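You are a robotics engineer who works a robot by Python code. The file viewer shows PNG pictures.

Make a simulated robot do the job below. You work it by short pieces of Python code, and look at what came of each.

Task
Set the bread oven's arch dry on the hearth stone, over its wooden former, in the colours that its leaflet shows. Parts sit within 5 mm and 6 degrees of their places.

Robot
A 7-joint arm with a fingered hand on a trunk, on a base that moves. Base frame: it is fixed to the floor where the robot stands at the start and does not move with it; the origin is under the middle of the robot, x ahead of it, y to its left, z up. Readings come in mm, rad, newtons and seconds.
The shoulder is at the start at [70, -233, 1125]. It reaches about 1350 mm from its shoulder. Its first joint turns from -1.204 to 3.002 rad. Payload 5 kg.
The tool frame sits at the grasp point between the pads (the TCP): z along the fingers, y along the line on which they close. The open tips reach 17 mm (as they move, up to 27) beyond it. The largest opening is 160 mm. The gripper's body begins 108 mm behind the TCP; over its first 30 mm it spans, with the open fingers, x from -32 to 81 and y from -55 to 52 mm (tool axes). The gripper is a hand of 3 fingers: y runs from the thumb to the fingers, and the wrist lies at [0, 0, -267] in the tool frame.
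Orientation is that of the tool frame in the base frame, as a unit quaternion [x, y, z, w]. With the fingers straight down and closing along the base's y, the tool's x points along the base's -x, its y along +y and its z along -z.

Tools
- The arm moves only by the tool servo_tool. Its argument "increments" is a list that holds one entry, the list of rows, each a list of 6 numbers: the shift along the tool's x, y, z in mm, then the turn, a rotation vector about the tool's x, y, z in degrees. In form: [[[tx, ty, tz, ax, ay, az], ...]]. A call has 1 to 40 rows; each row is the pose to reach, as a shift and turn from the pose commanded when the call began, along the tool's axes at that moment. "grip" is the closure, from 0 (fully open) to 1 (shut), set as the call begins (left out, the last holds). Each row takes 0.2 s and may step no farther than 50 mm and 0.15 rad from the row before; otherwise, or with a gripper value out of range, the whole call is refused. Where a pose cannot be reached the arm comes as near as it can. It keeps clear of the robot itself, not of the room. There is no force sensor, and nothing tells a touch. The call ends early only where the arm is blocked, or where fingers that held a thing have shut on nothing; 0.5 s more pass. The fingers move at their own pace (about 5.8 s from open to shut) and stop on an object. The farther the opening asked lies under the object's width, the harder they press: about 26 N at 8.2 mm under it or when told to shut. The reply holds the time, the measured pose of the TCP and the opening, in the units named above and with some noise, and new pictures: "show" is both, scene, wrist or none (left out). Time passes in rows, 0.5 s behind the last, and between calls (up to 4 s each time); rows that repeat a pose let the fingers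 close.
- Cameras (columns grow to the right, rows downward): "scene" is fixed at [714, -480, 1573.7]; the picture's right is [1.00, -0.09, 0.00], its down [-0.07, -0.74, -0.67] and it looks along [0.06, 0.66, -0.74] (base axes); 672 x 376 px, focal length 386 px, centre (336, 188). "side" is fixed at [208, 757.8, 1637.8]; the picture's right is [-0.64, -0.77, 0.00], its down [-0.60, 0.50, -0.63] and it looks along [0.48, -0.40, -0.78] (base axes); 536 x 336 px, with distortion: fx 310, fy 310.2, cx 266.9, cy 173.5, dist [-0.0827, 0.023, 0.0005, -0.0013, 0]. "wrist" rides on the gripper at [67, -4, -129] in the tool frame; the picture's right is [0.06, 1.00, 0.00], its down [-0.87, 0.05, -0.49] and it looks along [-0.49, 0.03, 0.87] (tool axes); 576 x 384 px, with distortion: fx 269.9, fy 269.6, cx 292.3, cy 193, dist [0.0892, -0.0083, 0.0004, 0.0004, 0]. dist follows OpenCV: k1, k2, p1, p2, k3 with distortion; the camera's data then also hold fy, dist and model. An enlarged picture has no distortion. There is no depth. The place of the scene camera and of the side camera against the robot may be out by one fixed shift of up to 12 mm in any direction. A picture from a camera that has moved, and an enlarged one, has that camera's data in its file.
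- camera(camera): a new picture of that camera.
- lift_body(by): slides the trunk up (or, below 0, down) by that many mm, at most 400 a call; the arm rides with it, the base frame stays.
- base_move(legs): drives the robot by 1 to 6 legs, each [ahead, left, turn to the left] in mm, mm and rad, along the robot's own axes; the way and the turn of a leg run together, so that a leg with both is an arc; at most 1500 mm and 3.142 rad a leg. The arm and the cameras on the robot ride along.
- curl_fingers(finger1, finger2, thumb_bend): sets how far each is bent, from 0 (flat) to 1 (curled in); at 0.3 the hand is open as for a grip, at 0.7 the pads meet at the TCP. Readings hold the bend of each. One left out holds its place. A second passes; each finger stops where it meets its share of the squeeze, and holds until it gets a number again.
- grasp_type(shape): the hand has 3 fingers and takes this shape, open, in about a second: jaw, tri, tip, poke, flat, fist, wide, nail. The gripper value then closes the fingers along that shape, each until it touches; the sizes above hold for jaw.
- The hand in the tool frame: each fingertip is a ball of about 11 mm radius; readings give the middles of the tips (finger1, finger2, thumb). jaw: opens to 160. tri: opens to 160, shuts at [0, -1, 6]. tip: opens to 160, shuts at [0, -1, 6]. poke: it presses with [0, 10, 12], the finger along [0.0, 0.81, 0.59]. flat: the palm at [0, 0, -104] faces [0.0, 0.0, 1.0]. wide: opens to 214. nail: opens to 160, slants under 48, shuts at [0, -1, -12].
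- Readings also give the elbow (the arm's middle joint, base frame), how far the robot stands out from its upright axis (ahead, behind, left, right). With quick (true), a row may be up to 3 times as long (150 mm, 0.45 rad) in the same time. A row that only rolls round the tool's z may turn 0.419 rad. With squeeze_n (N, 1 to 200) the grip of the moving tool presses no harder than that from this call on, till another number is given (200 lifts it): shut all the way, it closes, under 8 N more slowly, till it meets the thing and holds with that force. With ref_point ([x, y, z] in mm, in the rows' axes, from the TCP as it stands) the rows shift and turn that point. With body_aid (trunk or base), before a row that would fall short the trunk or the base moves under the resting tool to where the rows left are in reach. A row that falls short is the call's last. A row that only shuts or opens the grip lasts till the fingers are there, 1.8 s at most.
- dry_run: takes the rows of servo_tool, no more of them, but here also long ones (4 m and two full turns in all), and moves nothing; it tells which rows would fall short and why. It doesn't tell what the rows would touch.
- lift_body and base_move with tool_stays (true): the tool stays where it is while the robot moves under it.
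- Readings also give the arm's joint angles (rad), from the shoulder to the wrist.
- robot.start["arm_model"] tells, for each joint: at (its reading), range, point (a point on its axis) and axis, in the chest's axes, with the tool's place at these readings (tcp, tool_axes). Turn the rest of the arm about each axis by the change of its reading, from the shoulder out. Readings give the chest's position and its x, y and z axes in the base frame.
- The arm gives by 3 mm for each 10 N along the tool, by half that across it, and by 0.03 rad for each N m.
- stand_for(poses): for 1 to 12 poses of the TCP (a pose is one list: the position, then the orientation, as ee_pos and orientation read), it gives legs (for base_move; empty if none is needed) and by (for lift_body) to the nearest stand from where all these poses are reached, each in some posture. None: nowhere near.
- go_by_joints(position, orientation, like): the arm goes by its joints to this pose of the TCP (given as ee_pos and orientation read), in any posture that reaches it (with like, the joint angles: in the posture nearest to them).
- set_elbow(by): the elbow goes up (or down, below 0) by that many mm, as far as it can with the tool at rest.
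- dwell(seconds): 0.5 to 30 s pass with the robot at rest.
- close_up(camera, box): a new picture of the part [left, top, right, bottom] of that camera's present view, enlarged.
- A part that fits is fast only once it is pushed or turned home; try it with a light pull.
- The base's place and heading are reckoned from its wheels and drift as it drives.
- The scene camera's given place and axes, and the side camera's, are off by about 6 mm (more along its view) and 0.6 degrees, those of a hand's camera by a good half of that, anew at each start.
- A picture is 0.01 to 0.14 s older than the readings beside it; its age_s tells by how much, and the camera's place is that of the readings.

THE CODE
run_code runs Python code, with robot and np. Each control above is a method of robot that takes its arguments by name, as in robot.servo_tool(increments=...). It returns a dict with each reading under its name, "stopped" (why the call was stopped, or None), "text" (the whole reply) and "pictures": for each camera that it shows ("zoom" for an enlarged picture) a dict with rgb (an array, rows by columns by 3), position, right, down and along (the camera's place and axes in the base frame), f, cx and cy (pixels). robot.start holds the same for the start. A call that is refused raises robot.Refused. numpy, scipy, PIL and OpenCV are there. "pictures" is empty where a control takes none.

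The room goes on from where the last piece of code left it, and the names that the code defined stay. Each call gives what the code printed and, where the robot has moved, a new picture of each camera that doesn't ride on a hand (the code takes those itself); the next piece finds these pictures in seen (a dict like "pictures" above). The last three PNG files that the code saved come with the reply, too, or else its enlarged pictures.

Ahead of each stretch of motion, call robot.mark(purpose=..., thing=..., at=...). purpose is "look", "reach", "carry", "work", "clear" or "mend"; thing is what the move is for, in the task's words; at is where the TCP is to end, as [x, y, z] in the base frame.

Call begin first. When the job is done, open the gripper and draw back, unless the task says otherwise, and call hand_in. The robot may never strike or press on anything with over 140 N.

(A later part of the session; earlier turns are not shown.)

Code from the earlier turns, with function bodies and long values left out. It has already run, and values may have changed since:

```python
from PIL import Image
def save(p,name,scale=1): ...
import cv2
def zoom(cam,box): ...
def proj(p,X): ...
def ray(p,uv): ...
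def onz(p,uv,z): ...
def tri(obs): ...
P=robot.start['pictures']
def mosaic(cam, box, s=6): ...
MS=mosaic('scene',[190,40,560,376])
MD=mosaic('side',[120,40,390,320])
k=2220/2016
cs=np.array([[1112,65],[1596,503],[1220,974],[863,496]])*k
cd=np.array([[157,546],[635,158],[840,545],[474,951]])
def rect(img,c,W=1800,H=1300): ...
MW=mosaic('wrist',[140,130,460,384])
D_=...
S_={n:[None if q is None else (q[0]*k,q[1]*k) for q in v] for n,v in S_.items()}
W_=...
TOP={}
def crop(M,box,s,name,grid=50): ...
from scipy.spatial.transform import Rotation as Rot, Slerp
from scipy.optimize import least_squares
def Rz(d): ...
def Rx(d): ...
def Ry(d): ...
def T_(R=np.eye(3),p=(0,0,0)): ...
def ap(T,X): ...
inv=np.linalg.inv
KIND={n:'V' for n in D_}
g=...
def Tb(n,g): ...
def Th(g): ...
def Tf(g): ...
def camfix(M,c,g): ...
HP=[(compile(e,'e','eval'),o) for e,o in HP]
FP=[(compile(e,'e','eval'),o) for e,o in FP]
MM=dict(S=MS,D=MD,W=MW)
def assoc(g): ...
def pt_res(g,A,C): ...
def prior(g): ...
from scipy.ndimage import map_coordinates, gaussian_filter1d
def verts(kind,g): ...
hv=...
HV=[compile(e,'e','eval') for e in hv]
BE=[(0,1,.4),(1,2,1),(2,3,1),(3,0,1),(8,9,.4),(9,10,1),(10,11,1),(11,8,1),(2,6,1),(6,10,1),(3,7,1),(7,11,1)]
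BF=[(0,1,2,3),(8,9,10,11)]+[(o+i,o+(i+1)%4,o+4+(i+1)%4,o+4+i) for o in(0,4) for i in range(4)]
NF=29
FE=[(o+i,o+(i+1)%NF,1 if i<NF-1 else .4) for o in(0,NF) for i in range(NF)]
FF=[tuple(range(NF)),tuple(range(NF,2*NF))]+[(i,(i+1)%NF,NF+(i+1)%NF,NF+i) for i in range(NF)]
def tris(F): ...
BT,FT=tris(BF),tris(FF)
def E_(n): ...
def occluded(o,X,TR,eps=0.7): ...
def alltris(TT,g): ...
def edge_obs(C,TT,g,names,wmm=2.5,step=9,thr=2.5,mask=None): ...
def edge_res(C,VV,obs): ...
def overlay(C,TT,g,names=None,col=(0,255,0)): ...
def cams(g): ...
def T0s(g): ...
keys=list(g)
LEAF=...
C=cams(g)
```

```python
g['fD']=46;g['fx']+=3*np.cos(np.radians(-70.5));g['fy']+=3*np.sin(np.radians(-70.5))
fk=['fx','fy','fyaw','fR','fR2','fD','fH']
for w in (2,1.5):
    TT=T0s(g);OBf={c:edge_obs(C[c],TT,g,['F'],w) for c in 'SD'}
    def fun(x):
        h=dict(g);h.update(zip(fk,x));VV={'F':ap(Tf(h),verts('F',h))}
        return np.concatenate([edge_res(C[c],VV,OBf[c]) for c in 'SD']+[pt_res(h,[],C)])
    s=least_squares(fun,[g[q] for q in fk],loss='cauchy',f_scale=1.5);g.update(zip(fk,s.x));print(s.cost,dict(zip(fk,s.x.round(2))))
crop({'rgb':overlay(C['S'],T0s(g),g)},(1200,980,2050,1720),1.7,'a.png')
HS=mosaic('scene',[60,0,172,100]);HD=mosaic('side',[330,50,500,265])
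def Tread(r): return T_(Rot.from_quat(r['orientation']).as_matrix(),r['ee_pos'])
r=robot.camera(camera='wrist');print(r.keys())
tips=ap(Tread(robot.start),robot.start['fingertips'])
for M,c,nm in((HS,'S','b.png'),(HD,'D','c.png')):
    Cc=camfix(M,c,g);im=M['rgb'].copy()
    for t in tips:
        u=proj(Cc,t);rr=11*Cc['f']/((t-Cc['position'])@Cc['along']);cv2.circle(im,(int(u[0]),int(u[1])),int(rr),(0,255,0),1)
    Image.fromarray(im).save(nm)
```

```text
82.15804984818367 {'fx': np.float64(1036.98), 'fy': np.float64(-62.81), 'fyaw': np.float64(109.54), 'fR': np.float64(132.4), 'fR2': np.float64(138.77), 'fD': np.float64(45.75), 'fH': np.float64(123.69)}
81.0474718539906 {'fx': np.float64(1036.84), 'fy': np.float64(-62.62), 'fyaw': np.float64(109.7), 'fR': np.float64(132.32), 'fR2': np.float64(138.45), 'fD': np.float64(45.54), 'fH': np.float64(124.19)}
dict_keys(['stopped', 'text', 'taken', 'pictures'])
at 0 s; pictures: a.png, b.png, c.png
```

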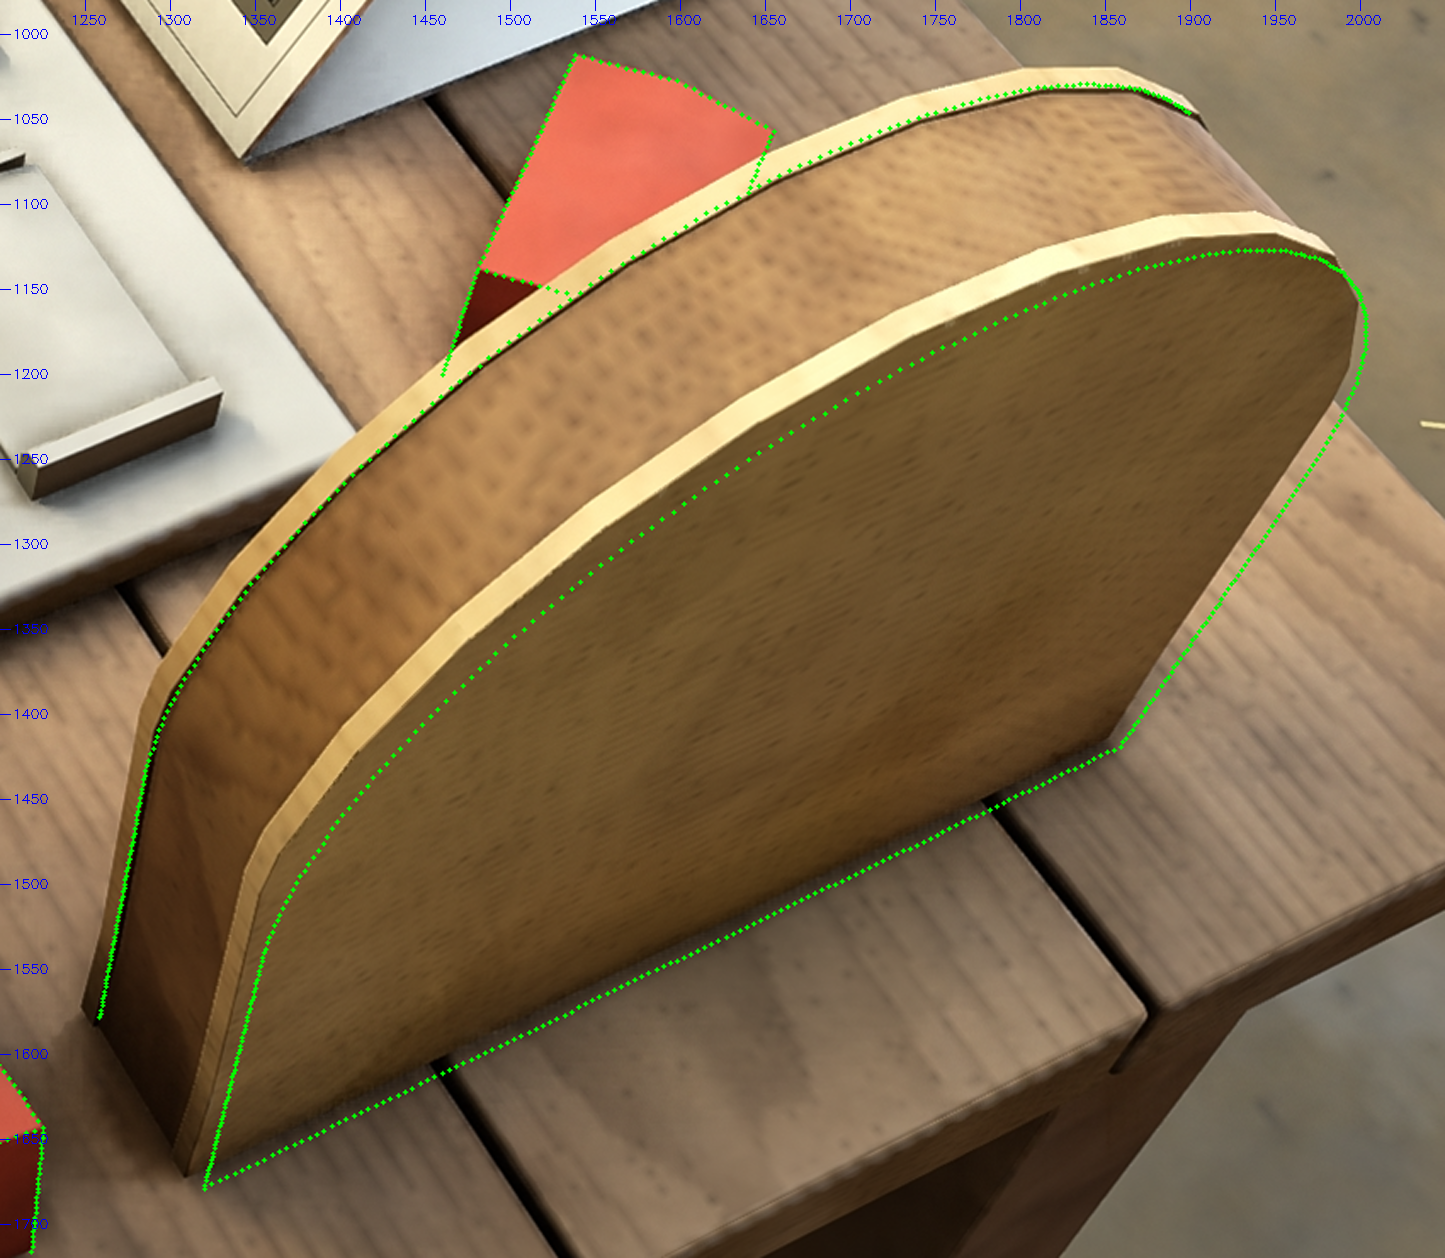

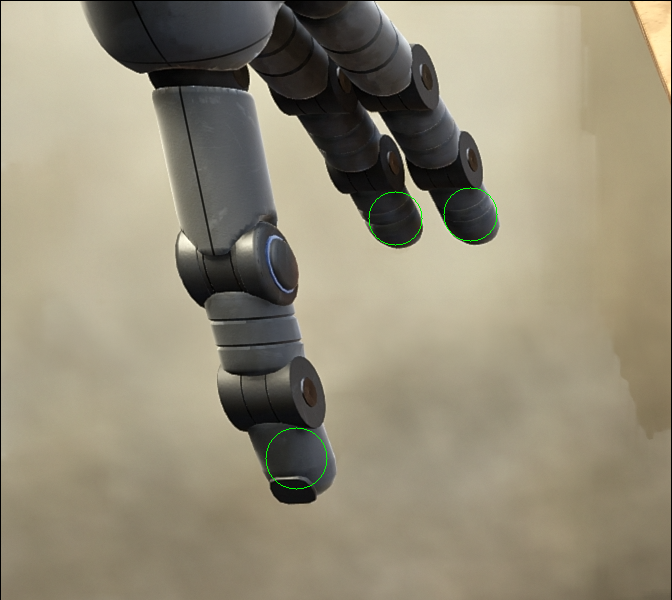

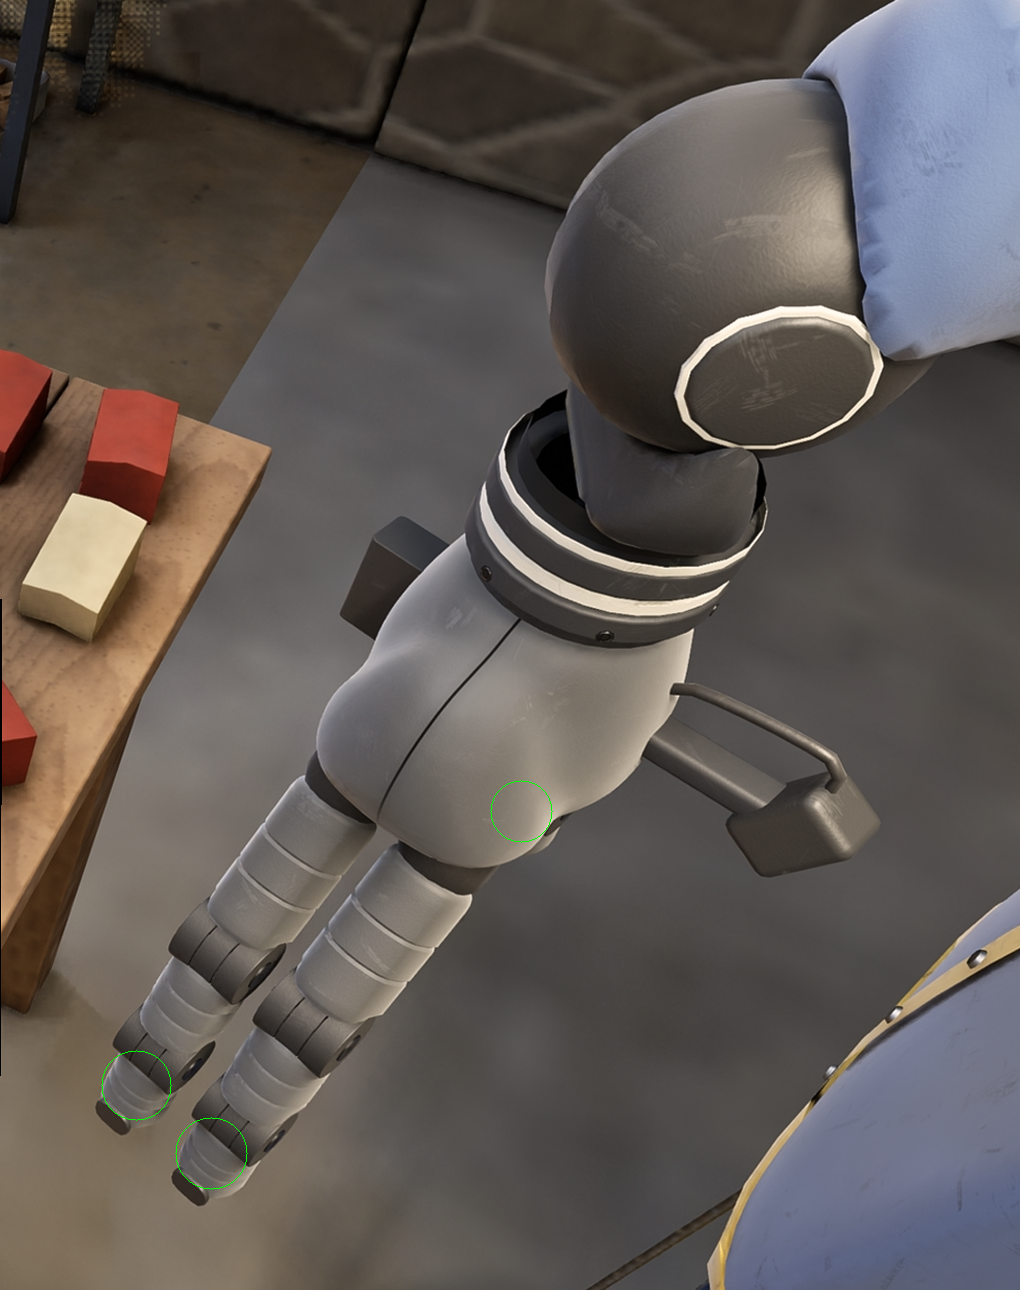

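```python
near=np.array([(188,1176),(260,895),(280,852),(357,752),(470,638),(600,535),(755,427),(910,337),(1058,273),(1183,237),(1277,233),(1335,257),(1358,302),(1350,365),(1110,738)])/1.7+(1199.5,979.5)
far=np.array([(82,1008),(140,715),(157,668),(230,567),(340,458),(470,342),(612,240),(762,155),(903,97),(1025,68),(1118,68),(1178,97)])/1.7+(1199.5,979.5)
Hi=inv(Th(g))
print(ap(Hi,onz(C['S'],np.array([near[0],near[-1],far[0]]),g['zt'])))
print(ap(Hi,onz(C['D'],np.array([(863,358),(1166,470),(1188,441)]),g['zt'])))
def onplane(Cc,uv,T,ax,val):
    Ti=inv(T);o=ap(Ti,Cc['position']);d=ray(Cc,np.array(uv,float))@Ti[:3,:3].T
    return o+d*((val-o[ax])/d[...,ax])[...,None]
b=ap(Hi,onz(C['S'],np.array([near[0],near[-1],far[0]]),g['zt']))
for pts,y in((near,b[:2,1].mean()),(far,b[2,1])):
    Q=onplane(C['S'],pts,Th(g),1,y);Q[:,0]-=b[:2,0].mean();Q[:,2]+=g['hh']
    print(np.c_[Q[:,0],Q[:,2],np.hypot(Q[:,0],Q[:,2]-121.85),np.degrees(np.arctan2(Q[:,2]-121.85,-Q[:,0]))])
print(ap(Hi,LEAF))
crop(MD,(840,40,1240,490),3,'a.png');
```

```text
[[ -77.7 -390.1  -20.1]
 [ 188.1 -390.4  -20.1]
 [ -78.6 -344.9  -20.1]]
[[ 187.2 -344.8  -20.1]
 [ -79.2 -347.4  -20.1]
 [ -79.2 -386.3  -20.1]]
[[-133.     0.4  180.1  -42.4]
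 [-139.1  142.2  140.6    8.3]
 [-137.5  159.   142.4   15.1]
 [-125.7  189.9  142.9   28.4]
 [-106.2  218.4  143.5   42.3]
 [ -81.7  238.   142.    54.9]
 [ -51.3  254.9  142.6   68.9]
 [ -18.7  264.2  143.6   82.5]
 [  16.   264.2  143.2   96.4]
 [  49.2  256.5  143.4  110.1]
 [  79.6  240.4  142.8  123.9]
 [ 104.8  217.7  142.   137.5]
 [ 123.3  190.9  141.3  150.8]
 [ 135.4  160.2  140.7  164.2]
 [ 133.2   -0.4  180.8 -137.4]]
[[-133.8    0.   181.   -42.3]
 [-139.2  141.   140.5    7.8]
 [-137.9  159.2  142.8   15.1]
 [-125.6  189.7  142.8   28.4]
 [-104.8  215.7  140.6   41.8]
 [ -79.9  240.2  142.8   56. ]
 [ -51.1  256.9  144.4   69.3]
 [ -18.4  265.7  145.1   82.7]
 [  15.4  265.7  144.7   96.1]
 [  48.4  257.4  143.9  109.6]
 [  78.1  241.8  143.1  123.1]
 [ 103.2  218.8  141.6  136.8]]
[[ 239.7  269.8  245.6]
 [ 238.1 -151.6  246.2]
 [  88.9 -149.9  -17.8]
 [  88.4  268.3  -14.5]]
at 0 s; pictures: a.png
```

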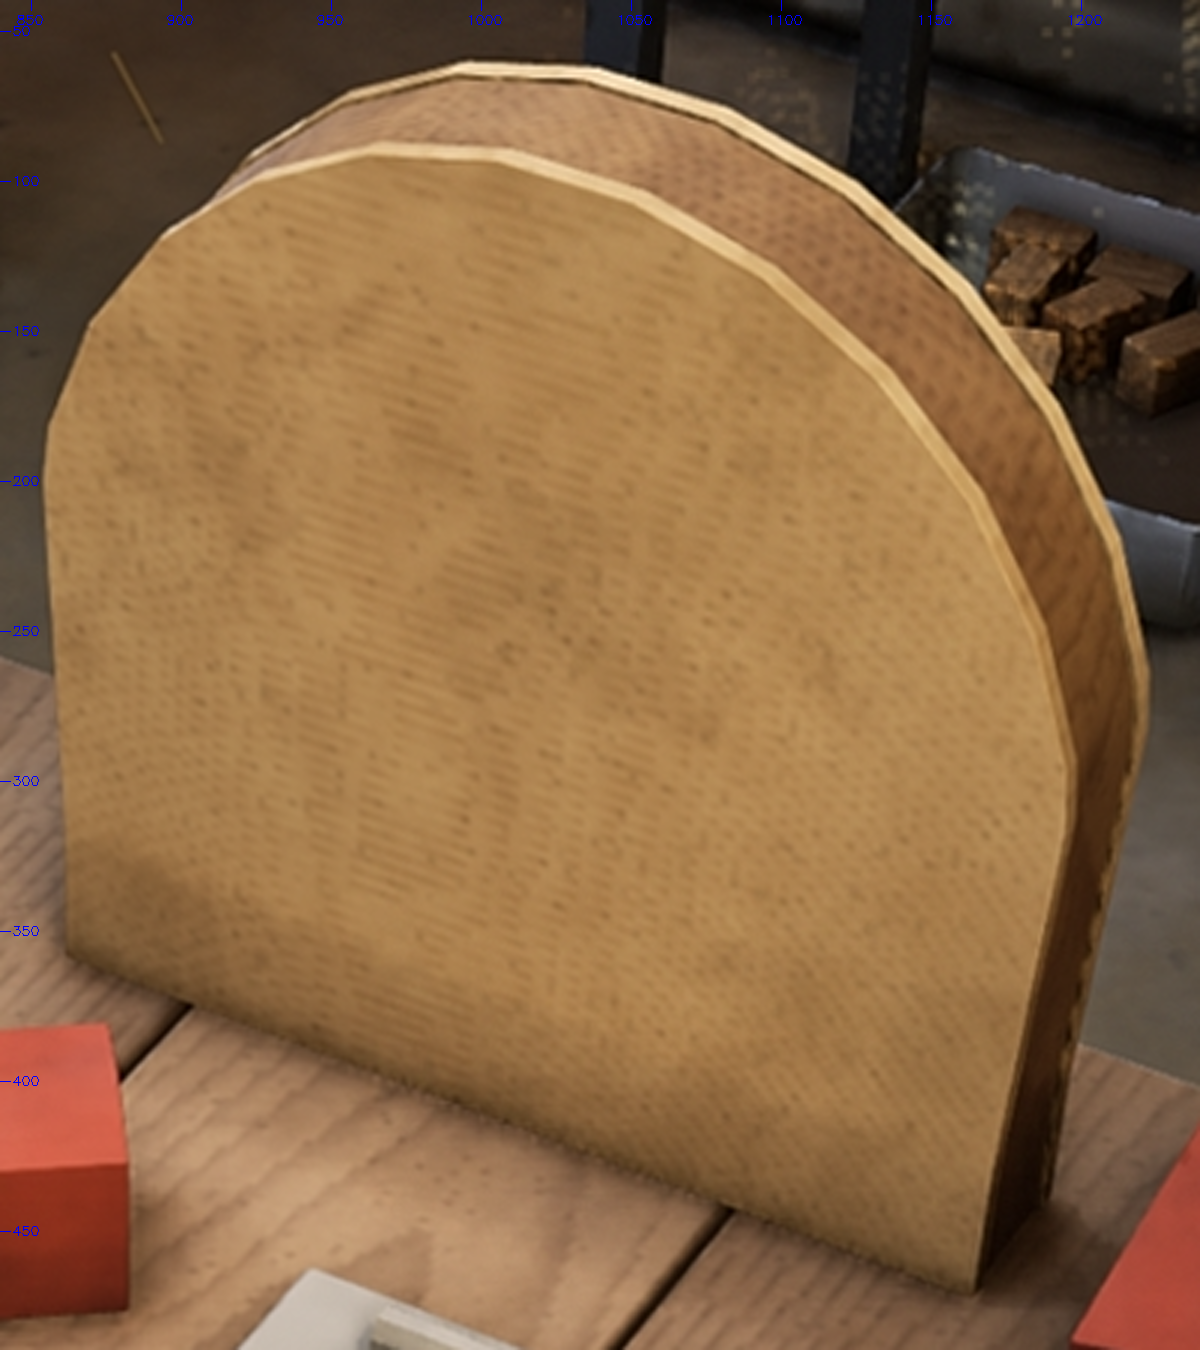

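```python
_verts=verts
def verts(kind,g):
    if kind!='F': return _verts(kind,g)
    R=g['fR2'];a=np.radians(np.arange(14)*180/13);Pp=np.c_[R*np.cos(a),g['fH']+R*np.sin(a)]
    Pp[0]=(Pp[0]+Pp[1])/2;Pp[-1]=(Pp[-1]+Pp[-2])/2
    prof=[(g['fR'],0)]+list(Pp)+[(-g['fR'],0)]
    return np.array([(x,y,z) for x in(-g['fD']/2,g['fD']/2) for y,z in prof])
NF=16
FE=[(o+i,o+(i+1)%NF,1 if i<NF-1 else .4) for o in(0,NF) for i in range(NF)]
FF=[tuple(range(NF)),tuple(range(NF,2*NF))]+[(i,(i+1)%NF,NF+(i+1)%NF,NF+i) for i in range(NF)];FT=tris(FF)
sd=np.array([(975,1293),(1064,828),(1067,770),(1040,635),(975,503),(880,382),(763,278),(632,203),(497,162),(370,155),(255,181),(161,238),(90,324),(48,428),(43,480),(68,953)])/3+(839.5,39.5)
FO=[('S',list(range(14))+[15],near),('S',list(range(16,28)),far),('D',list(range(16,32)),sd)]
def f_res(h,C):
    V=ap(Tf(h),verts('F',h));return np.concatenate([(proj(C[c],V[i])-q).ravel() for c,i,q in FO])*.6
def fun(x):
    h=dict(g);h.update(zip(fk,x));return f_res(h,C)
s=least_squares(fun,[g[q] for q in fk],loss='soft_l1');g.update(zip(fk,s.x));print(s.cost,dict(zip(fk,s.x.round(2))))
FP=FP[:0]
for it,w in enumerate((1.2,1.2)):
    C=cams(g);LEAF=np.array([tri([(C['S'],a),(C['D'],b)])[0] for a,b in zip(cs,cd)])
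    TT=T0s(g);OB={c:edge_obs(C[c],TT,g,list(TT),w) for c in 'SDW'}
    def fun(x):
        h=dict(g);h.update(zip(keys,x));C=cams(h);VV={n:ap(T,verts(KIND[n],h)) for n,T in T0s(h).items()}
        return np.concatenate([edge_res(C[c],VV,OB[c]) for c in 'SDW']+[pt_res(h,[],C),f_res(h,C),prior(h)])
    s=least_squares(fun,[g[q] for q in keys],loss='cauchy',f_scale=1.,max_nfev=12,x_scale='jac');g.update(zip(keys,s.x));print(s.cost,len(s.fun),np.median(abs(s.fun)),abs(s.fun).max())
def showg(g): print({q:round(float(v),2) for q,v in g.items() if q[:-1] not in D_})
showg(g)
for n,T in T0s(g).items(): print(n,KIND[n],(inv(Th(g))@T)[:3,3])
AM=robot.start['arm_model'];print(robot.start['chest position'],robot.start['chest axes'])
print(robot.dry_run(increments=[[[-700,-430,100,0,0,-20]]]))
```

```text
18.335243268905543 {'fx': np.float64(1033.84), 'fy': np.float64(-59.81), 'fyaw': np.float64(109.6), 'fR': np.float64(133.01), 'fR2': np.float64(140.76), 'fD': np.float64(45.56), 'fH': np.float64(124.52)}
188.58900619719066 2962 0.18032343862707825 4.16861944943583
188.88816054028882 2965 0.1799886559367919 3.468891682677296
{'D': 53.81, 'L': 80.48, 'r': 4.8, 'HJ': 47.48, 'HI': 23.42, 'th': 13.7, 'R': 141.56, 'HK': 104.48, 'zt': 696.18, 'hx': 859.5, 'hy': 268.2, 'hyaw': 19.52, 'hh': 20.05, 'ro': 31.8, 'ri': 24.13, 'rl': 100.31, 'rh': 13.38, 'oo': 229.63, 'oh': 15.31, 'si': 139.92, 'so': 221.53, 'sh': 3.28, 'ii': 134.72, 'io': 139.32, 'iw': 23.01, 'ih': 9.49, 'fx': 1033.69, 'fy': -59.7, 'fyaw': 109.55, 'fR': 132.04, 'fD': 45.85, 'fH': 124.65, 'cS0': 2.29, 'cS1': 4.59, 'cS2': 3.72, 'cS3': -0.01, 'cS4': -0.0, 'cS5': 0.12, 'cD0': -1.63, 'cD1': 7.81, 'cD2': 1.08, 'cD3': 0.01, 'cD4': -0.22, 'cD5': -0.09, 'cW0': -0.24, 'cW1': 0.36, 'cW2': -0.97, 'cW3': -0.45, 'cW4': -0.04, 'cW5': 0.07, 'Kw0':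 33.26, 'Kw1': 58.84, 'LJ': 79.85, 'LI': 79.84, 'fR2': 140.61}
C1 V [-260.9  442.6  -20.1]
R1 V [-261.   324.5  -20.1]
R2 V [-261.   217.7  -20.1]
R3 V [-261.   105.3  -20.1]
J1 J [-249.3  -69.2  -20.1]
C2 V [-261.  -237.7  -20.1]
R4 J [-246.1 -357.6  -20.1]
C3 V [-145.5  442.5  -20.1]
C4 V [-145.6  330.1  -20.1]
I1 I [-159.7  216.3  -20.1]
C5 V [-145.6   99.7  -20.1]
K K [-119.1   12.   -20.1]
J2 V [-145.6 -125.1  -20.1]
C6 V [-145.6 -237.6  -20.1]
R6 V [-145.7 -350.1  -20.1]
I2 I [-39.8 484.6 -20.1]
R5 V [-35.1 384.3 -20.1]
J3 J [161.4 342.  -20.1]
J4 J [ 148.6 -229.1  -20.1]
F F [  54.6 -367.3  -20.1]
[3.7, 0.7, 1125.3] [[1.0, 0.0, -0.003], [0.0, 1.0, -0.0002], [0.003, 0.0002, 1.0]]
{'stopped': None, 'text': 'every row is in reach\nfingertips at the last pose, as now bent (base frame): [[959.0, 21.0, 1016.0], [987.0, 31.0, 1016.0], [1035.0, -145.0, 1018.0]]', 'every row is in reach': '', 'fingertips at the last pose, as now bent (base frame)': [[959.0, 21.0, 1016.0], [987.0, 31.0, 1016.0], [1035.0, -145.0, 1018.0]], 'pictures': {}}
at 0 s; pictures: scene, side
```

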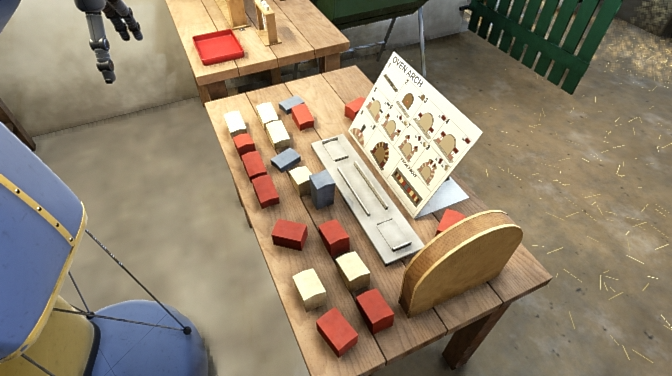

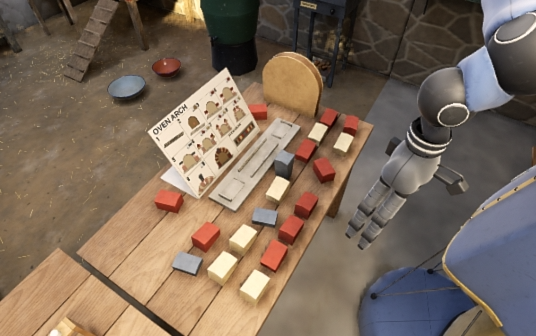

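```python
AX=np.array(AM['axis']);AX/=np.linalg.norm(AX,axis=1)[:,None];PT=np.array(AM['point']);Q0=np.array(AM['at']);RG=np.array(AM['range'])
TC0=T_(Rot.from_matrix(np.array(AM['tool_axes']).T).as_matrix(),AM['tcp'])
def rodr(a,t):
    K=np.array([[0,-a[2],a[1]],[a[2],0,-a[0]],[-a[1],a[0],0]]);return np.eye(3)+np.sin(t)*K+(1-np.cos(t))*K@K
def fkin(q):
    T=np.eye(4);ax=[];pt=[]
    for i in range(7):
        ax.append(T[:3,:3]@AX[i]);pt.append(ap(T,PT[i]));R=rodr(AX[i],q[i]-Q0[i]);T=T@T_(R,PT[i]-R@PT[i])
    return T@TC0,np.array(ax),np.array(pt)
def ik(Tg,q):
    q=np.array(q,float);mid=RG.mean(1);hw=(RG[:,1]-RG[:,0])/2
    for it in range(70):
        T,ax,pt=fkin(q);e=np.r_[(Tg[:3,3]-T[:3,3])/400,Rot.from_matrix(Tg[:3,:3]@T[:3,:3].T).as_rotvec()]
        J=np.r_[np.cross(ax,T[:3,3]-pt).T/400,ax.T];Jp=J.T@inv(J@J.T+1e-3*np.eye(6))
        dq=Jp@e-(it<60)*(np.eye(7)-np.linalg.pinv(J)@J)@(((q-mid)/hw)**5*.5)
        q=np.clip(q+dq*min(1,.4/max(abs(dq).max(),1e-9)),RG[:,0],RG[:,1])
    return q,np.linalg.norm(e)
TIPZ=15.
def grasp_in_brick(c,alpha,s):
    a=np.radians(alpha);z=-np.array([0,np.sin(a),np.cos(a)]);y=np.array([s,0,0.]);x=np.cross(y,z)
    return T_(np.c_[x,y,z],np.array(c)-TIPZ*z)
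def slot(side,i,g):
    S=T_(Rz(0 if side=='L' else 180));Yc=180.8
    if i<3: return Th(g)@S@T_(p=(0,Yc,g['sh']+i*48))
    zs=g['sh']+120
    if i==9: return Th(g)@T_(p=(0,0,zs+140))
    return Th(g)@S@T_(Rx((i-3)*180/13),(0,0,zs))@T_(p=(0,Yc,0))
FLIP=T_(Rz(180))
# name, side, slot, flip, alpha, contact point
PLAN=[('J4','R',0,1,30,(0,3,28)),('J3','L',0,1,30,(0,3,28)),('J1','L',1,0,30,(0,3,28)),('R4','R',1,1,30,(0,3,28)),
('I1','R',2,1,25,(0,2,15)),('I2','L',2,0,15,(0,2,15)),
('C1','L',3,0,15,(0,0,23)),('C5','R',3,0,8,(0,0,23)),('R5','L',4,0,20,(0,0,23)),('R1','R',4,0,25,(0,0,23)),
('C3','L',5,0,25,(0,0,23)),('C2','R',5,0,30,(0,0,23)),('R2','L',6,0,30,(0,0,23)),('R6','R',6,0,35,(0,0,23)),
('C4','L',7,0,30,(0,0,23)),('C6','R',7,0,40,(0,0,23)),('R3','L',8,0,35,(0,0,23)),('J2','R',8,0,45,(0,0,23)),('K','L',9,0,0,(0,0,75))]
def poses(e,g,s=None):
    n,side,i,fl,al,c=e
    if s is None: s=-1 if side=='L' else 1
    G=grasp_in_brick(c,al,s);B=Tb(n,g)@(FLIP if fl else np.eye(4))
    return B@G,slot(side,i,g)@G
PLAN[1]=('J3','L',0,0,20,(0,3,28))
GF=grasp_in_brick((0,0,225),0,1)
ALL=[('F',Tf(g)@GF),('Fp',Th(g)@FLIP@GF)]
for e in PLAN:
    a,b=poses(e,g);ALL+=[(e[0],a),(e[0]+'p',b)]
def p7(T): return [float(v) for v in np.r_[T[:3,3],Rot.from_matrix(T[:3,:3]).as_quat()]]
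for n,T in ALL: print(n,T[:3,3],'y az',round(np.degrees(np.arctan2(T[1,1],T[0,1]))%360),'wrist(h)',ap(inv(Th(g))@T,(0,0,-267)))
for i in range(0,40,12): print(robot.stand_for(poses=[p7(T) for n,T in ALL[i:i+12]])['text'])
print('table edge',ap(inv(Th(g)),onz(C['S'],np.array([(80,343),(655,1830),(902,139),(1976,1294)])*k,g['zt'])))
```

```text
F [1033.7  -59.7  936.2] y az 110 wrist(h) [  54.6 -367.3  486.9]
Fp [859.5 268.2 956.2] y az 200 wrist(h) [ -0.   0. 507.]
J4 [1070.3   93.2  737.2] y az 146 wrist(h) [  33.  -314.9  252.2]
J4p [923.4  87.9 760.5] y az 200 wrist(h) [  -0.  -324.8  275.5]
J3 [903.9 649.3 738.3] y az 126 wrist(h) [256.7 370.3 272.9]
J3p [796.4 446.3 761.6] y az 200 wrist(h) [  0.  280.2 296.3]
J1 [637.8 123.2 737.2] y az 250 wrist(h) [-360.2   22.7  252.2]
J1p [795.6 448.5 808.5] y az 200 wrist(h) [ -0.  324.8 323.5]
R4 [ 752.8 -159.9  737.2] y az 213 wrist(h) [-212.7 -497.7  252.2]
R4p [923.4  87.9 808.5] y az 200 wrist(h) [  -0.  -324.8  323.5]
I1 [630.2 413.6 724.8] y az 128 wrist(h) [-274.6  178.   250.5]
I1p [922.7  89.9 844.1] y az 200 wrist(h) [  -0.  -302.   369.9]
I2 [665.  714.8 725.7] y az 123 wrist(h) [ 33.  502.4 267.3]
I2p [797.1 444.2 845. ] y az 200 wrist(h) [ -0.  255.8 386.7]
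C1 [464.4 601.8 733.7] y az 200 wrist(h) [-261.   515.6  275.3]
C1p [797.8 442.3 877. ] y az 200 wrist(h) [ -0.  253.8 418.7]
C5 [689.7 311.6 734. ] y az 200 wrist(h) [-145.5   60.5  282.2]
C5p [920.6  95.8 877.4] y az 200 wrist(h) [  -0.  -220.   425.5]
R5 [696.3 623.5 733.3] y az 199 wrist(h) [-34.8 480.7 267.9]
R5p [802.1 430.  920. ] y az 200 wrist(h) [ -0.  200.3 469.3]
R1 [507.2 480.8 732.8] y az 200 wrist(h) [-260.9  205.3  258.5]
R1p [917.3 105.2 919.8] y az 200 wrist(h) [  -0.  -224.6  465.6]
C3 [572.4 642.6 732.8] y az 199 wrist(h) [-145.4  561.7  258.5]
C3p [809.8 408.3 958.9] y az 200 wrist(h) [ -0.  136.2 509.4]
C2 [695.4 -50.1 732.2] y az 200 wrist(h) [-261.  -378.7  247.2]
C2p [909.6 126.8 958.9] y az 200 wrist(h) [  -0.  -160.8  509.4]
R2 [538.2 393.2 732.2] y az 200 wrist(h) [-261.2  358.7  247.2]
R2p [820.4 378.5 991.3] y az 200 wrist(h) [ -0.   63.7 536.7]
R6 [ 842.1 -118.6  731.5] y az 200 wrist(h) [-145.6 -511.9  233.9]
R6p [899.1 156.6 991.5] y az 200 wrist(h) [ -0.  -88.  540.6]
C4 [609.5 537.7 732.2] y az 199 wrist(h) [-145.5  471.1  247.2]
C4p [ 833.7  341.1 1014.9] y az 200 wrist(h) [ -0.  -37.1 539.9]
C6 [804.9 -13.5 730.7] y az 200 wrist(h) [-145.6 -418.9  219. ]
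C6p [ 886.2  193.  1015.8] y az 200 wrist(h) [ -0.  -9. 557.]
R3 [575.5 288.3 731.5] y az 200 wrist(h) [-261.2  267.   233.9]
R3p [ 848.1  300.4 1029.1] y az 200 wrist(h) [  -0.  -116.   533.6]
J2 [767.6  91.6 729.8] y az 200 wrist(h) [-145.3 -324.6  202.3]
J2p [ 871.7  233.8 1030.4] y az 200 wrist(h) [ -0.   73.1 557.6]
K [743.2 239.7 786.2] y az 201 wrist(h) [-119.1   12.   336.9]
Kp [ 859.5  268.2 1069.5] y az 200 wrist(h) [ -0.    0.  620.3]
legs: [[225.0, 375.0, 0.0]]
by: 200.0
legs: [[75.0, 300.0, 0.0], [0.0, 0.0, 0.262]]
by: 0.0
legs: [[0.0, 75.0, 0.0], [0.0, 0.0, 0.524]]
by: 0.0
legs: [[75.0, 75.0, 0.0]]
by: 0.0
table edge [[-328.5  650.1  -20.1]
 [-332.  -409.8  -20.1]
 [ 307.2  646.6  -20.1]
 [ 307.  -451.3  -20.1]]
at 0 s; pictures: scene, side
```

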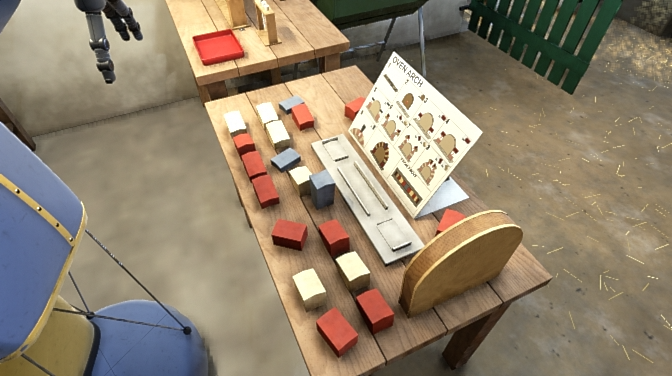

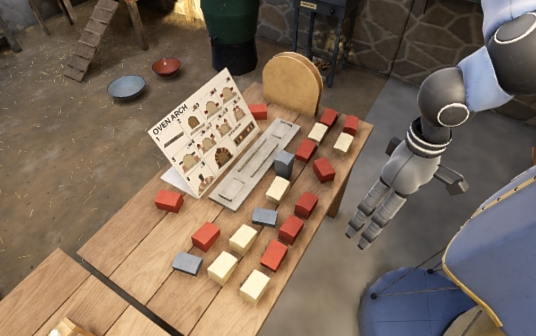

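```python
PLAN[:6]=[('J4','R',0,1,25,(0,3,28)),('J1','L',0,0,30,(0,3,28)),('J3','R',1,1,20,(0,3,28)),('R4','L',1,0,25,(0,3,28)),('I2','L',2,0,8,(0,2,15)),('I1','R',2,1,15,(0,2,15))]
def allposes():
    A=[('F',Tf(g)@GF),('Fp',Th(g)@FLIP@GF)]
    for e in PLAN:
        a,b=poses(e,g);A+=[(e[0],a),(e[0]+'p',b)]
    return A
ALL=allposes()
print('wall',ap(inv(Th(g)),onz(P['scene'],np.array([(35,135),(200,97),(30,150)],float),0)))
import time
def evalstand(X,Y,hd,z,verb=False):
    c=ap(Th(g),(X,Y,0));Tc=inv(T_(Rz(hd),(c[0],c[1],z)));q=Q0;out=[]
    for n,T in ALL:
        q2,e=ik(Tc@T,q);m=np.minimum(q2-RG[:,0],RG[:,1]-q2)
        if e<.005:q=q2
        out.append((m.min() if e<.005 else -e,n,int(m.argmin())+1))
        if verb: print(n,' '.join('%.2f'%v for v in q2),round(e,3),ap(inv(Tc),fkin(q2)[2][3]))
    out.sort();return c[:2],[(round(float(a),2),b,c_) for a,b,c_ in out[:5]]
t0=time.time()
for X,Y,hd,z in[(-760,280,20,1125),(-760,280,20,1250),(-760,280,20,1000),(-820,280,20,1125),(-760,180,20,1125),(-700,250,0,1125),(-760,250,0,1125),(-760,250,0,1250),(-820,200,40,1125),(-760,380,20,1125)]:
    print(X,Y,hd,z,*evalstand(X,Y,hd,z))
print(time.time()-t0)
```

```text
wall [[-1317.8  1811.2  -716.2]
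 [ -300.6  1786.8  -716.2]
 [-1337.5  1668.7  -716.2]]
-760 280 20 1125 [ 49.6 278.1] [(-0.25, 'R4', 5), (-0.16, 'J1', 4), (-0.01, 'F', 5), (0.04, 'C6p', 5), (0.04, 'J2p', 5)]
-760 280 20 1250 [ 49.6 278.1] [(0.01, 'R4', 5), (0.06, 'J1', 5), (0.06, 'F', 5), (0.07, 'J2p', 5), (0.08, 'C6p', 5)]
-760 280 20 1000 [ 49.6 278.1] [(-0.86, 'C4', 1), (-0.57, 'R2', 2), (-0.44, 'R4', 5), (-0.43, 'R3', 2), (-0.3, 'J2p', 2)]
-820 280 20 1125 [ -6.9 258.1] [(-0.11, 'R4', 5), (0.0, 'F', 5), (0.03, 'J2p', 5), (0.03, 'J1', 4), (0.04, 'C6p', 5)]
-760 180 20 1125 [ 83.  183.9] [(-0.13, 'J1', 4), (-0.1, 'C3', 2), (-0.04, 'R4', 5), (0.02, 'F', 5), (0.05, 'C4', 2)]
-700 250 0 1125 [116.2 269.9] [(-0.41, 'C3', 2), (-0.23, 'C1', 2), (-0.23, 'R5', 2), (-0.2, 'C4', 2), (-0.18, 'I2', 2)]
-760 250 0 1125 [ 59.6 249.8] [(-0.45, 'C3', 2), (-0.31, 'R5', 2), (-0.3, 'I2', 2), (-0.23, 'C4', 2), (-0.21, 'C1', 2)]
-760 250 0 1250 [ 59.6 249.8] [(-0.5, 'C3', 2), (-0.35, 'I2', 2), (-0.34, 'R5', 2), (-0.28, 'C4', 2), (-0.23, 'C1', 2)]
-820 200 40 1125 [ 19.8 182.7] [(-0.86, 'C3', 1), (-0.71, 'C1', 1), (-0.7, 'I2', 1), (-0.7, 'R5', 1), (-0.64, 'C4', 1)]
-760 380 20 1125 [ 16.2 372.4] [(-0.74, 'C4', 1), (-0.47, 'R2', 1), (-0.3, 'R3', 1), (-0.18, 'R4', 5), (-0.08, 'J1', 4)]
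7.409550905227661
at 0 s; pictures: none, as the robot has not moved
```

```python
evalstand(-820,280,20,1280,True)
res=[]
for X in(-780,-850):
  for Y in(200,300):
    for hd in(15,30):
      for z in(1250,1380):
        print(X,Y,hd,z,*evalstand(X,Y,hd,z))
```

```text
F 1.83 0.87 -2.08 1.07 -1.38 0.29 0.19 0.0 [ 630.5 -194.2 1361. ]
Fp 1.92 0.68 -2.08 1.64 -1.28 0.26 -0.63 0.0 [ 656.9  -95.2 1423.6]
J4 1.23 0.91 -1.43 1.12 -0.97 0.07 -0.46 0.0 [ 611.6 -213.5 1160. ]
J4p 1.42 0.98 -1.74 1.28 -1.12 0.42 -1.22 0.0 [ 606.2 -242.  1223.7]
J1 1.62 0.73 -2.30 2.30 -1.38 -0.83 -0.78 0.0 [ 667.2 -123.3 1277.2]
J1p 1.68 0.00 -2.30 1.30 -1.40 0.15 -0.32 0.0 [ 653.7  278.1 1318.3]
J3 1.35 0.22 -1.62 1.16 -1.10 -0.36 0.57 0.0 [ 675.1  164.  1157.3]
J3p 1.54 0.99 -1.80 1.36 -1.17 0.36 -1.15 0.0 [ 607.8 -244.2 1260.8]
R4 1.41 1.28 -1.86 1.97 -1.38 -0.60 -1.06 0.0 [ 494.7 -369.9 1238.5]
R4p 1.76 0.07 -2.27 1.40 -1.35 0.19 -0.31 0.0 [ 662.3  240.1 1366.8]
I2 1.53 -0.13 -2.01 1.06 -1.24 0.29 0.98 0.0 [ 616.7  351.  1241. ]
I2p 1.78 0.32 -2.10 1.54 -1.25 0.16 -0.37 0.0 [ 688.4  109.3 1375. ]
I1 1.43 0.58 -1.87 2.03 -1.15 -0.50 1.07 0.0 [ 684.7  -32.6 1200.6]
I1p 1.63 0.98 -1.87 1.42 -1.22 0.31 -1.09 0.0 [ 611.3 -239.  1291.5]
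C1 1.66 -0.18 -2.12 1.70 -1.26 0.09 0.28 0.0 [ 604.6  371.5 1309. ]
C1p 1.86 0.22 -2.19 1.52 -1.29 0.23 -0.33 0.0 [ 672.6  158.8 1418.2]
C5 1.45 0.77 -1.83 1.90 -1.15 -0.13 -0.48 0.0 [ 658.  -138.5 1218.9]
C5p 1.73 0.94 -1.95 1.47 -1.27 0.24 -1.02 0.0 [ 618.6 -223.8 1326.5]
R5 1.60 -0.17 -2.18 1.16 -1.36 0.19 -0.24 0.0 [ 607.9  367.7 1278.5]
R5p 1.89 0.36 -2.11 1.59 -1.25 0.25 -0.37 0.0 [ 677.2   81.3 1432.4]
R1 1.20 0.64 -1.64 2.08 -1.01 -0.30 -0.29 0.0 [ 654.   -75.5 1109.6]
R1p 1.80 0.95 -1.97 1.49 -1.27 0.32 -1.01 0.0 [ 612.5 -229.6 1348.6]
C3 1.64 -0.31 -2.22 1.30 -1.38 0.25 -0.00 0.0 [ 561.3  429.5 1294.6]
C3p 1.90 0.50 -2.03 1.64 -1.22 0.29 -0.44 0.0 [ 674.6    1.3 1431. ]
C2 0.91 1.43 -1.33 1.77 -1.03 0.34 -1.25 0.0 [ 415.1 -422.9 1217.5]
C2p 1.92 0.86 -2.07 1.55 -1.32 0.26 -0.90 0.0 [ 623.6 -192.5 1399.4]
R2 1.72 -0.04 -2.31 1.90 -1.32 0.08 0.29 0.0 [ 641.8  300.8 1338.3]
R2p 1.89 0.64 -1.95 1.66 -1.19 0.34 -0.52 0.0 [ 664.3  -75.3 1416.6]
R6 1.29 1.23 -1.72 1.23 -1.14 0.66 -1.55 0.0 [ 511.6 -352.1 1214.6]
R6p 2.02 0.74 -2.18 1.60 -1.36 0.24 -0.78 0.0 [ 633.7 -136.6 1452.3]
C4 1.68 -0.20 -2.29 1.47 -1.37 0.22 0.03 0.0 [ 599.2  378.9 1314.7]
C4p 1.81 0.82 -1.82 1.66 -1.13 0.44 -0.63 0.0 [ 643.  -164.9 1370.4]
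C6 1.15 1.24 -1.56 1.42 -1.04 0.61 -1.36 0.0 [ 500.9 -357.6 1193.4]
C6p 2.09 0.59 -2.28 1.63 -1.38 0.25 -0.66 0.0 [ 638.6  -61.2 1501.4]
R3 1.72 0.07 -2.40 1.98 -1.35 0.00 0.26 0.0 [ 665.9  241.  1338.6]
R3p 1.76 0.93 -1.75 1.63 -1.10 0.55 -0.73 0.0 [ 621.2 -216.1 1343.3]
J2 1.03 1.21 -1.42 1.56 -0.94 0.56 -1.20 0.0 [ 502.6 -348.9 1164.1]
J2p 2.13 0.41 -2.36 1.63 -1.40 0.28 -0.56 0.0 [ 635.1   30.6 1538.2]
K 1.63 0.80 -1.96 1.88 -1.23 -0.06 -0.52 0.0 [ 656.6 -151.1 1291. ]
Kp 2.11 0.64 -2.15 1.64 -1.31 0.41 -0.64 0.0 [ 628.4  -89.7 1506.7]
-780 200 15 1250 [ 57.5 196. ] [(-0.21, 'C3', 2), (-0.02, 'C4', 2), (0.0, 'C1', 2), (0.01, 'R5', 2), (0.04, 'I2', 2)]
-780 200 15 1380 [ 57.5 196. ] [(-0.27, 'C3', 2), (-0.04, 'I2', 2), (-0.02, 'C4', 2), (-0.02, 'R5', 2), (0.01, 'C1', 2)]
-780 200 30 1250 [ 57.5 196. ] [(-0.09, 'R4', 5), (0.0, 'F', 5), (0.01, 'J1', 3), (0.04, 'C6p', 5), (0.04, 'J2p', 5)]
-780 200 30 1380 [ 57.5 196. ] [(0.04, 'J1', 5), (0.07, 'J2p', 5), (0.07, 'C3', 5), (0.08, 'J1p', 5), (0.08, 'C6p', 5)]
-780 300 15 1250 [ 24.1 290.3] [(0.04, 'C3', 2), (0.06, 'R4', 5), (0.09, 'J1', 5), (0.09, 'J2p', 5), (0.09, 'J1p', 5)]
-780 300 15 1380 [ 24.1 290.3] [(0.04, 'C3', 2), (0.06, 'C4', 5), (0.06, 'J1p', 5), (0.09, 'R5', 5), (0.09, 'R3', 5)]
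-780 300 30 1250 [ 24.1 290.3] [(-0.03, 'F', 5), (-0.01, 'R6p', 5), (0.0, 'C2p', 5), (0.0, 'C6p', 5), (0.0, 'J1', 5)]
-780 300 30 1380 [ 24.1 290.3] [(0.03, 'J2p', 5), (0.03, 'C6p', 5), (0.06, 'R6p', 5), (0.08, 'J1', 5), (0.09, 'J1p', 5)]
-850 200 15 1250 [ -8.5 172.6] [(-0.3, 'C3', 2), (-0.22, 'I2', 2), (-0.13, 'R5', 2), (-0.04, 'C4', 2), (0.0, 'J1p', 5)]
-850 200 15 1380 [ -8.5 172.6] [(-0.44, 'I2', 2), (-0.37, 'C3', 2), (-0.23, 'R5', 2), (-0.08, 'C4', 2), (-0.04, 'J1p', 5)]
-850 200 30 1250 [ -8.5 172.6] [(-0.03, 'R4', 5), (0.03, 'J2p', 5), (0.03, 'F', 5), (0.04, 'C6p', 5), (0.06, 'J1p', 5)]
-850 200 30 1380 [ -8.5 172.6] [(0.03, 'C3', 5), (0.04, 'J1p', 5), (0.05, 'C4', 5), (0.06, 'J2p', 5), (0.07, 'R5', 5)]
-850 300 15 1250 [-41.9 266.9] [(0.02, 'C3', 2), (0.05, 'J1p', 5), (0.07, 'J2p', 5), (0.07, 'F', 5), (0.07, 'C4', 5)]
-850 300 15 1380 [-41.9 266.9] [(0.01, 'C3', 5), (0.02, 'J1p', 5), (0.03, 'C4', 5), (0.04, 'R5', 5), (0.08, 'R4p', 5)]
-850 300 30 1250 [-41.9 266.9] [(0.0, 'C6p', 5), (0.0, 'J2p', 5), (0.01, 'F', 5), (0.01, 'R6p', 5), (0.02, 'J1', 5)]
-850 300 30 1380 [-41.9 266.9] [(0.03, 'J2p', 5), (0.05, 'C6p', 5), (0.07, 'J1p', 5), (0.08, 'R3', 5), (0.09, 'R6p', 5)]
at 0 s; pictures: none, as the robot has not moved
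```

```python
PLAN=[('J4','R',0,1,20,(0,3,28)),('R4','L',0,0,27,(0,3,28)),('J3','L',1,0,18,(0,3,28)),('J1','R',1,1,20,(0,3,28)),
('I1','R',2,1,10,(0,2,15)),('I2','L',2,0,10,(0,2,15)),
('C3','L',3,0,10,(0,0,23)),('C5','R',3,0,8,(0,0,23)),('R1','R',4,0,20,(0,0,23)),('R5','L',4,0,15,(0,0,23)),
('C1','L',5,0,22,(0,0,23)),('C2','R',5,0,30,(0,0,23)),('R6','R',6,0,35,(0,0,23)),('R2','L',6,0,28,(0,0,23)),
('C4','L',7,0,28,(0,0,23)),('C6','R',7,0,42,(0,0,23)),('J2','R',8,0,48,(0,0,23)),('R3','L',8,0,35,(0,0,23)),('K','L',9,0,0,(0,0,75))]
ALL=allposes()
for X in(-700,-750):
  for Y in(260,320):
    for hd in(15,23):
      for z in(1360,1450):
        print(X,Y,hd,z,*evalstand(X,Y,hd,z))
save(zoom('side',[268,100,536,336]),'a.png',2);save(zoom('scene',[0,100,336,376]),'b.png',2)
```

```text
-700 260 15 1360 [112.9 279.3] [(-0.32, 'J3', 2), (-0.02, 'C1', 2), (0.08, 'C4', 5), (0.1, 'R3', 5), (0.11, 'R4p', 5)]
-700 260 15 1450 [112.9 279.3] [(-0.66, 'J3', 2), (0.0, 'C1', 2), (0.05, 'C4', 5), (0.06, 'R3', 5), (0.09, 'R4p', 5)]
-700 260 23 1360 [112.9 279.3] [(0.09, 'C6p', 5), (0.09, 'J2p', 5), (0.09, 'C1', 2), (0.1, 'R6p', 5), (0.1, 'F', 5)]
-700 260 23 1450 [112.9 279.3] [(-0.26, 'J3', 3), (0.08, 'R3', 5), (0.09, 'C4', 5), (0.09, 'C1', 5), (0.11, 'J2p', 5)]
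-700 320 15 1360 [ 92.8 335.9] [(-0.05, 'J3', 3), (0.06, 'C1', 2), (0.1, 'R3', 5), (0.11, 'C4', 5), (0.11, 'J2p', 5)]
-700 320 15 1450 [ 92.8 335.9] [(-0.49, 'J3', 3), (0.07, 'R3', 5), (0.07, 'C4', 5), (0.08, 'C1', 5), (0.1, 'R2', 5)]
-700 320 23 1360 [ 92.8 335.9] [(0.06, 'C6p', 5), (0.06, 'J2p', 5), (0.07, 'R6p', 5), (0.1, 'F', 5), (0.1, 'R3', 5)]
-700 320 23 1450 [ 92.8 335.9] [(0.05, 'J3', 3), (0.07, 'R3', 5), (0.08, 'J2p', 5), (0.09, 'C6p', 5), (0.1, 'C4', 5)]
-750 260 15 1360 [ 65.7 262.6] [(-0.74, 'J3', 2), (0.0, 'C1', 2), (0.07, 'C4', 5), (0.09, 'R4p', 5), (0.1, 'R3', 5)]
-750 260 15 1450 [ 65.7 262.6] [(-0.94, 'J3', 3), (0.02, 'C1', 2), (0.04, 'C4', 5), (0.06, 'R3', 5), (0.07, 'R4p', 5)]
-750 260 23 1360 [ 65.7 262.6] [(-0.47, 'J3', 3), (0.09, 'J2p', 5), (0.1, 'C6p', 5), (0.11, 'R3', 5), (0.11, 'C4', 5)]
-750 260 23 1450 [ 65.7 262.6] [(-0.74, 'J3', 3), (0.08, 'C4', 5), (0.08, 'R3', 5), (0.1, 'C1', 5), (0.1, 'R4p', 5)]
-750 320 15 1360 [ 45.7 319.2] [(-0.64, 'J3', 3), (0.09, 'C1', 2), (0.1, 'R3', 5), (0.1, 'C4', 5), (0.11, 'R4p', 5)]
-750 320 15 1450 [ 45.7 319.2] [(-0.89, 'J3', 3), (0.07, 'C4', 5), (0.07, 'R3', 5), (0.08, 'C1', 5), (0.09, 'R4p', 5)]
-750 320 23 1360 [ 45.7 319.2] [(-0.24, 'J3', 3), (0.07, 'J2p', 5), (0.07, 'C6p', 5), (0.09, 'R6p', 5), (0.1, 'R3', 5)]
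-750 320 23 1450 [ 45.7 319.2] [(-0.59, 'J3', 3), (0.08, 'R3', 5), (0.09, 'J2p', 5), (0.1, 'C4', 5), (0.11, 'C6p', 5)]
at 0 s; pictures: a.png, b.png
```

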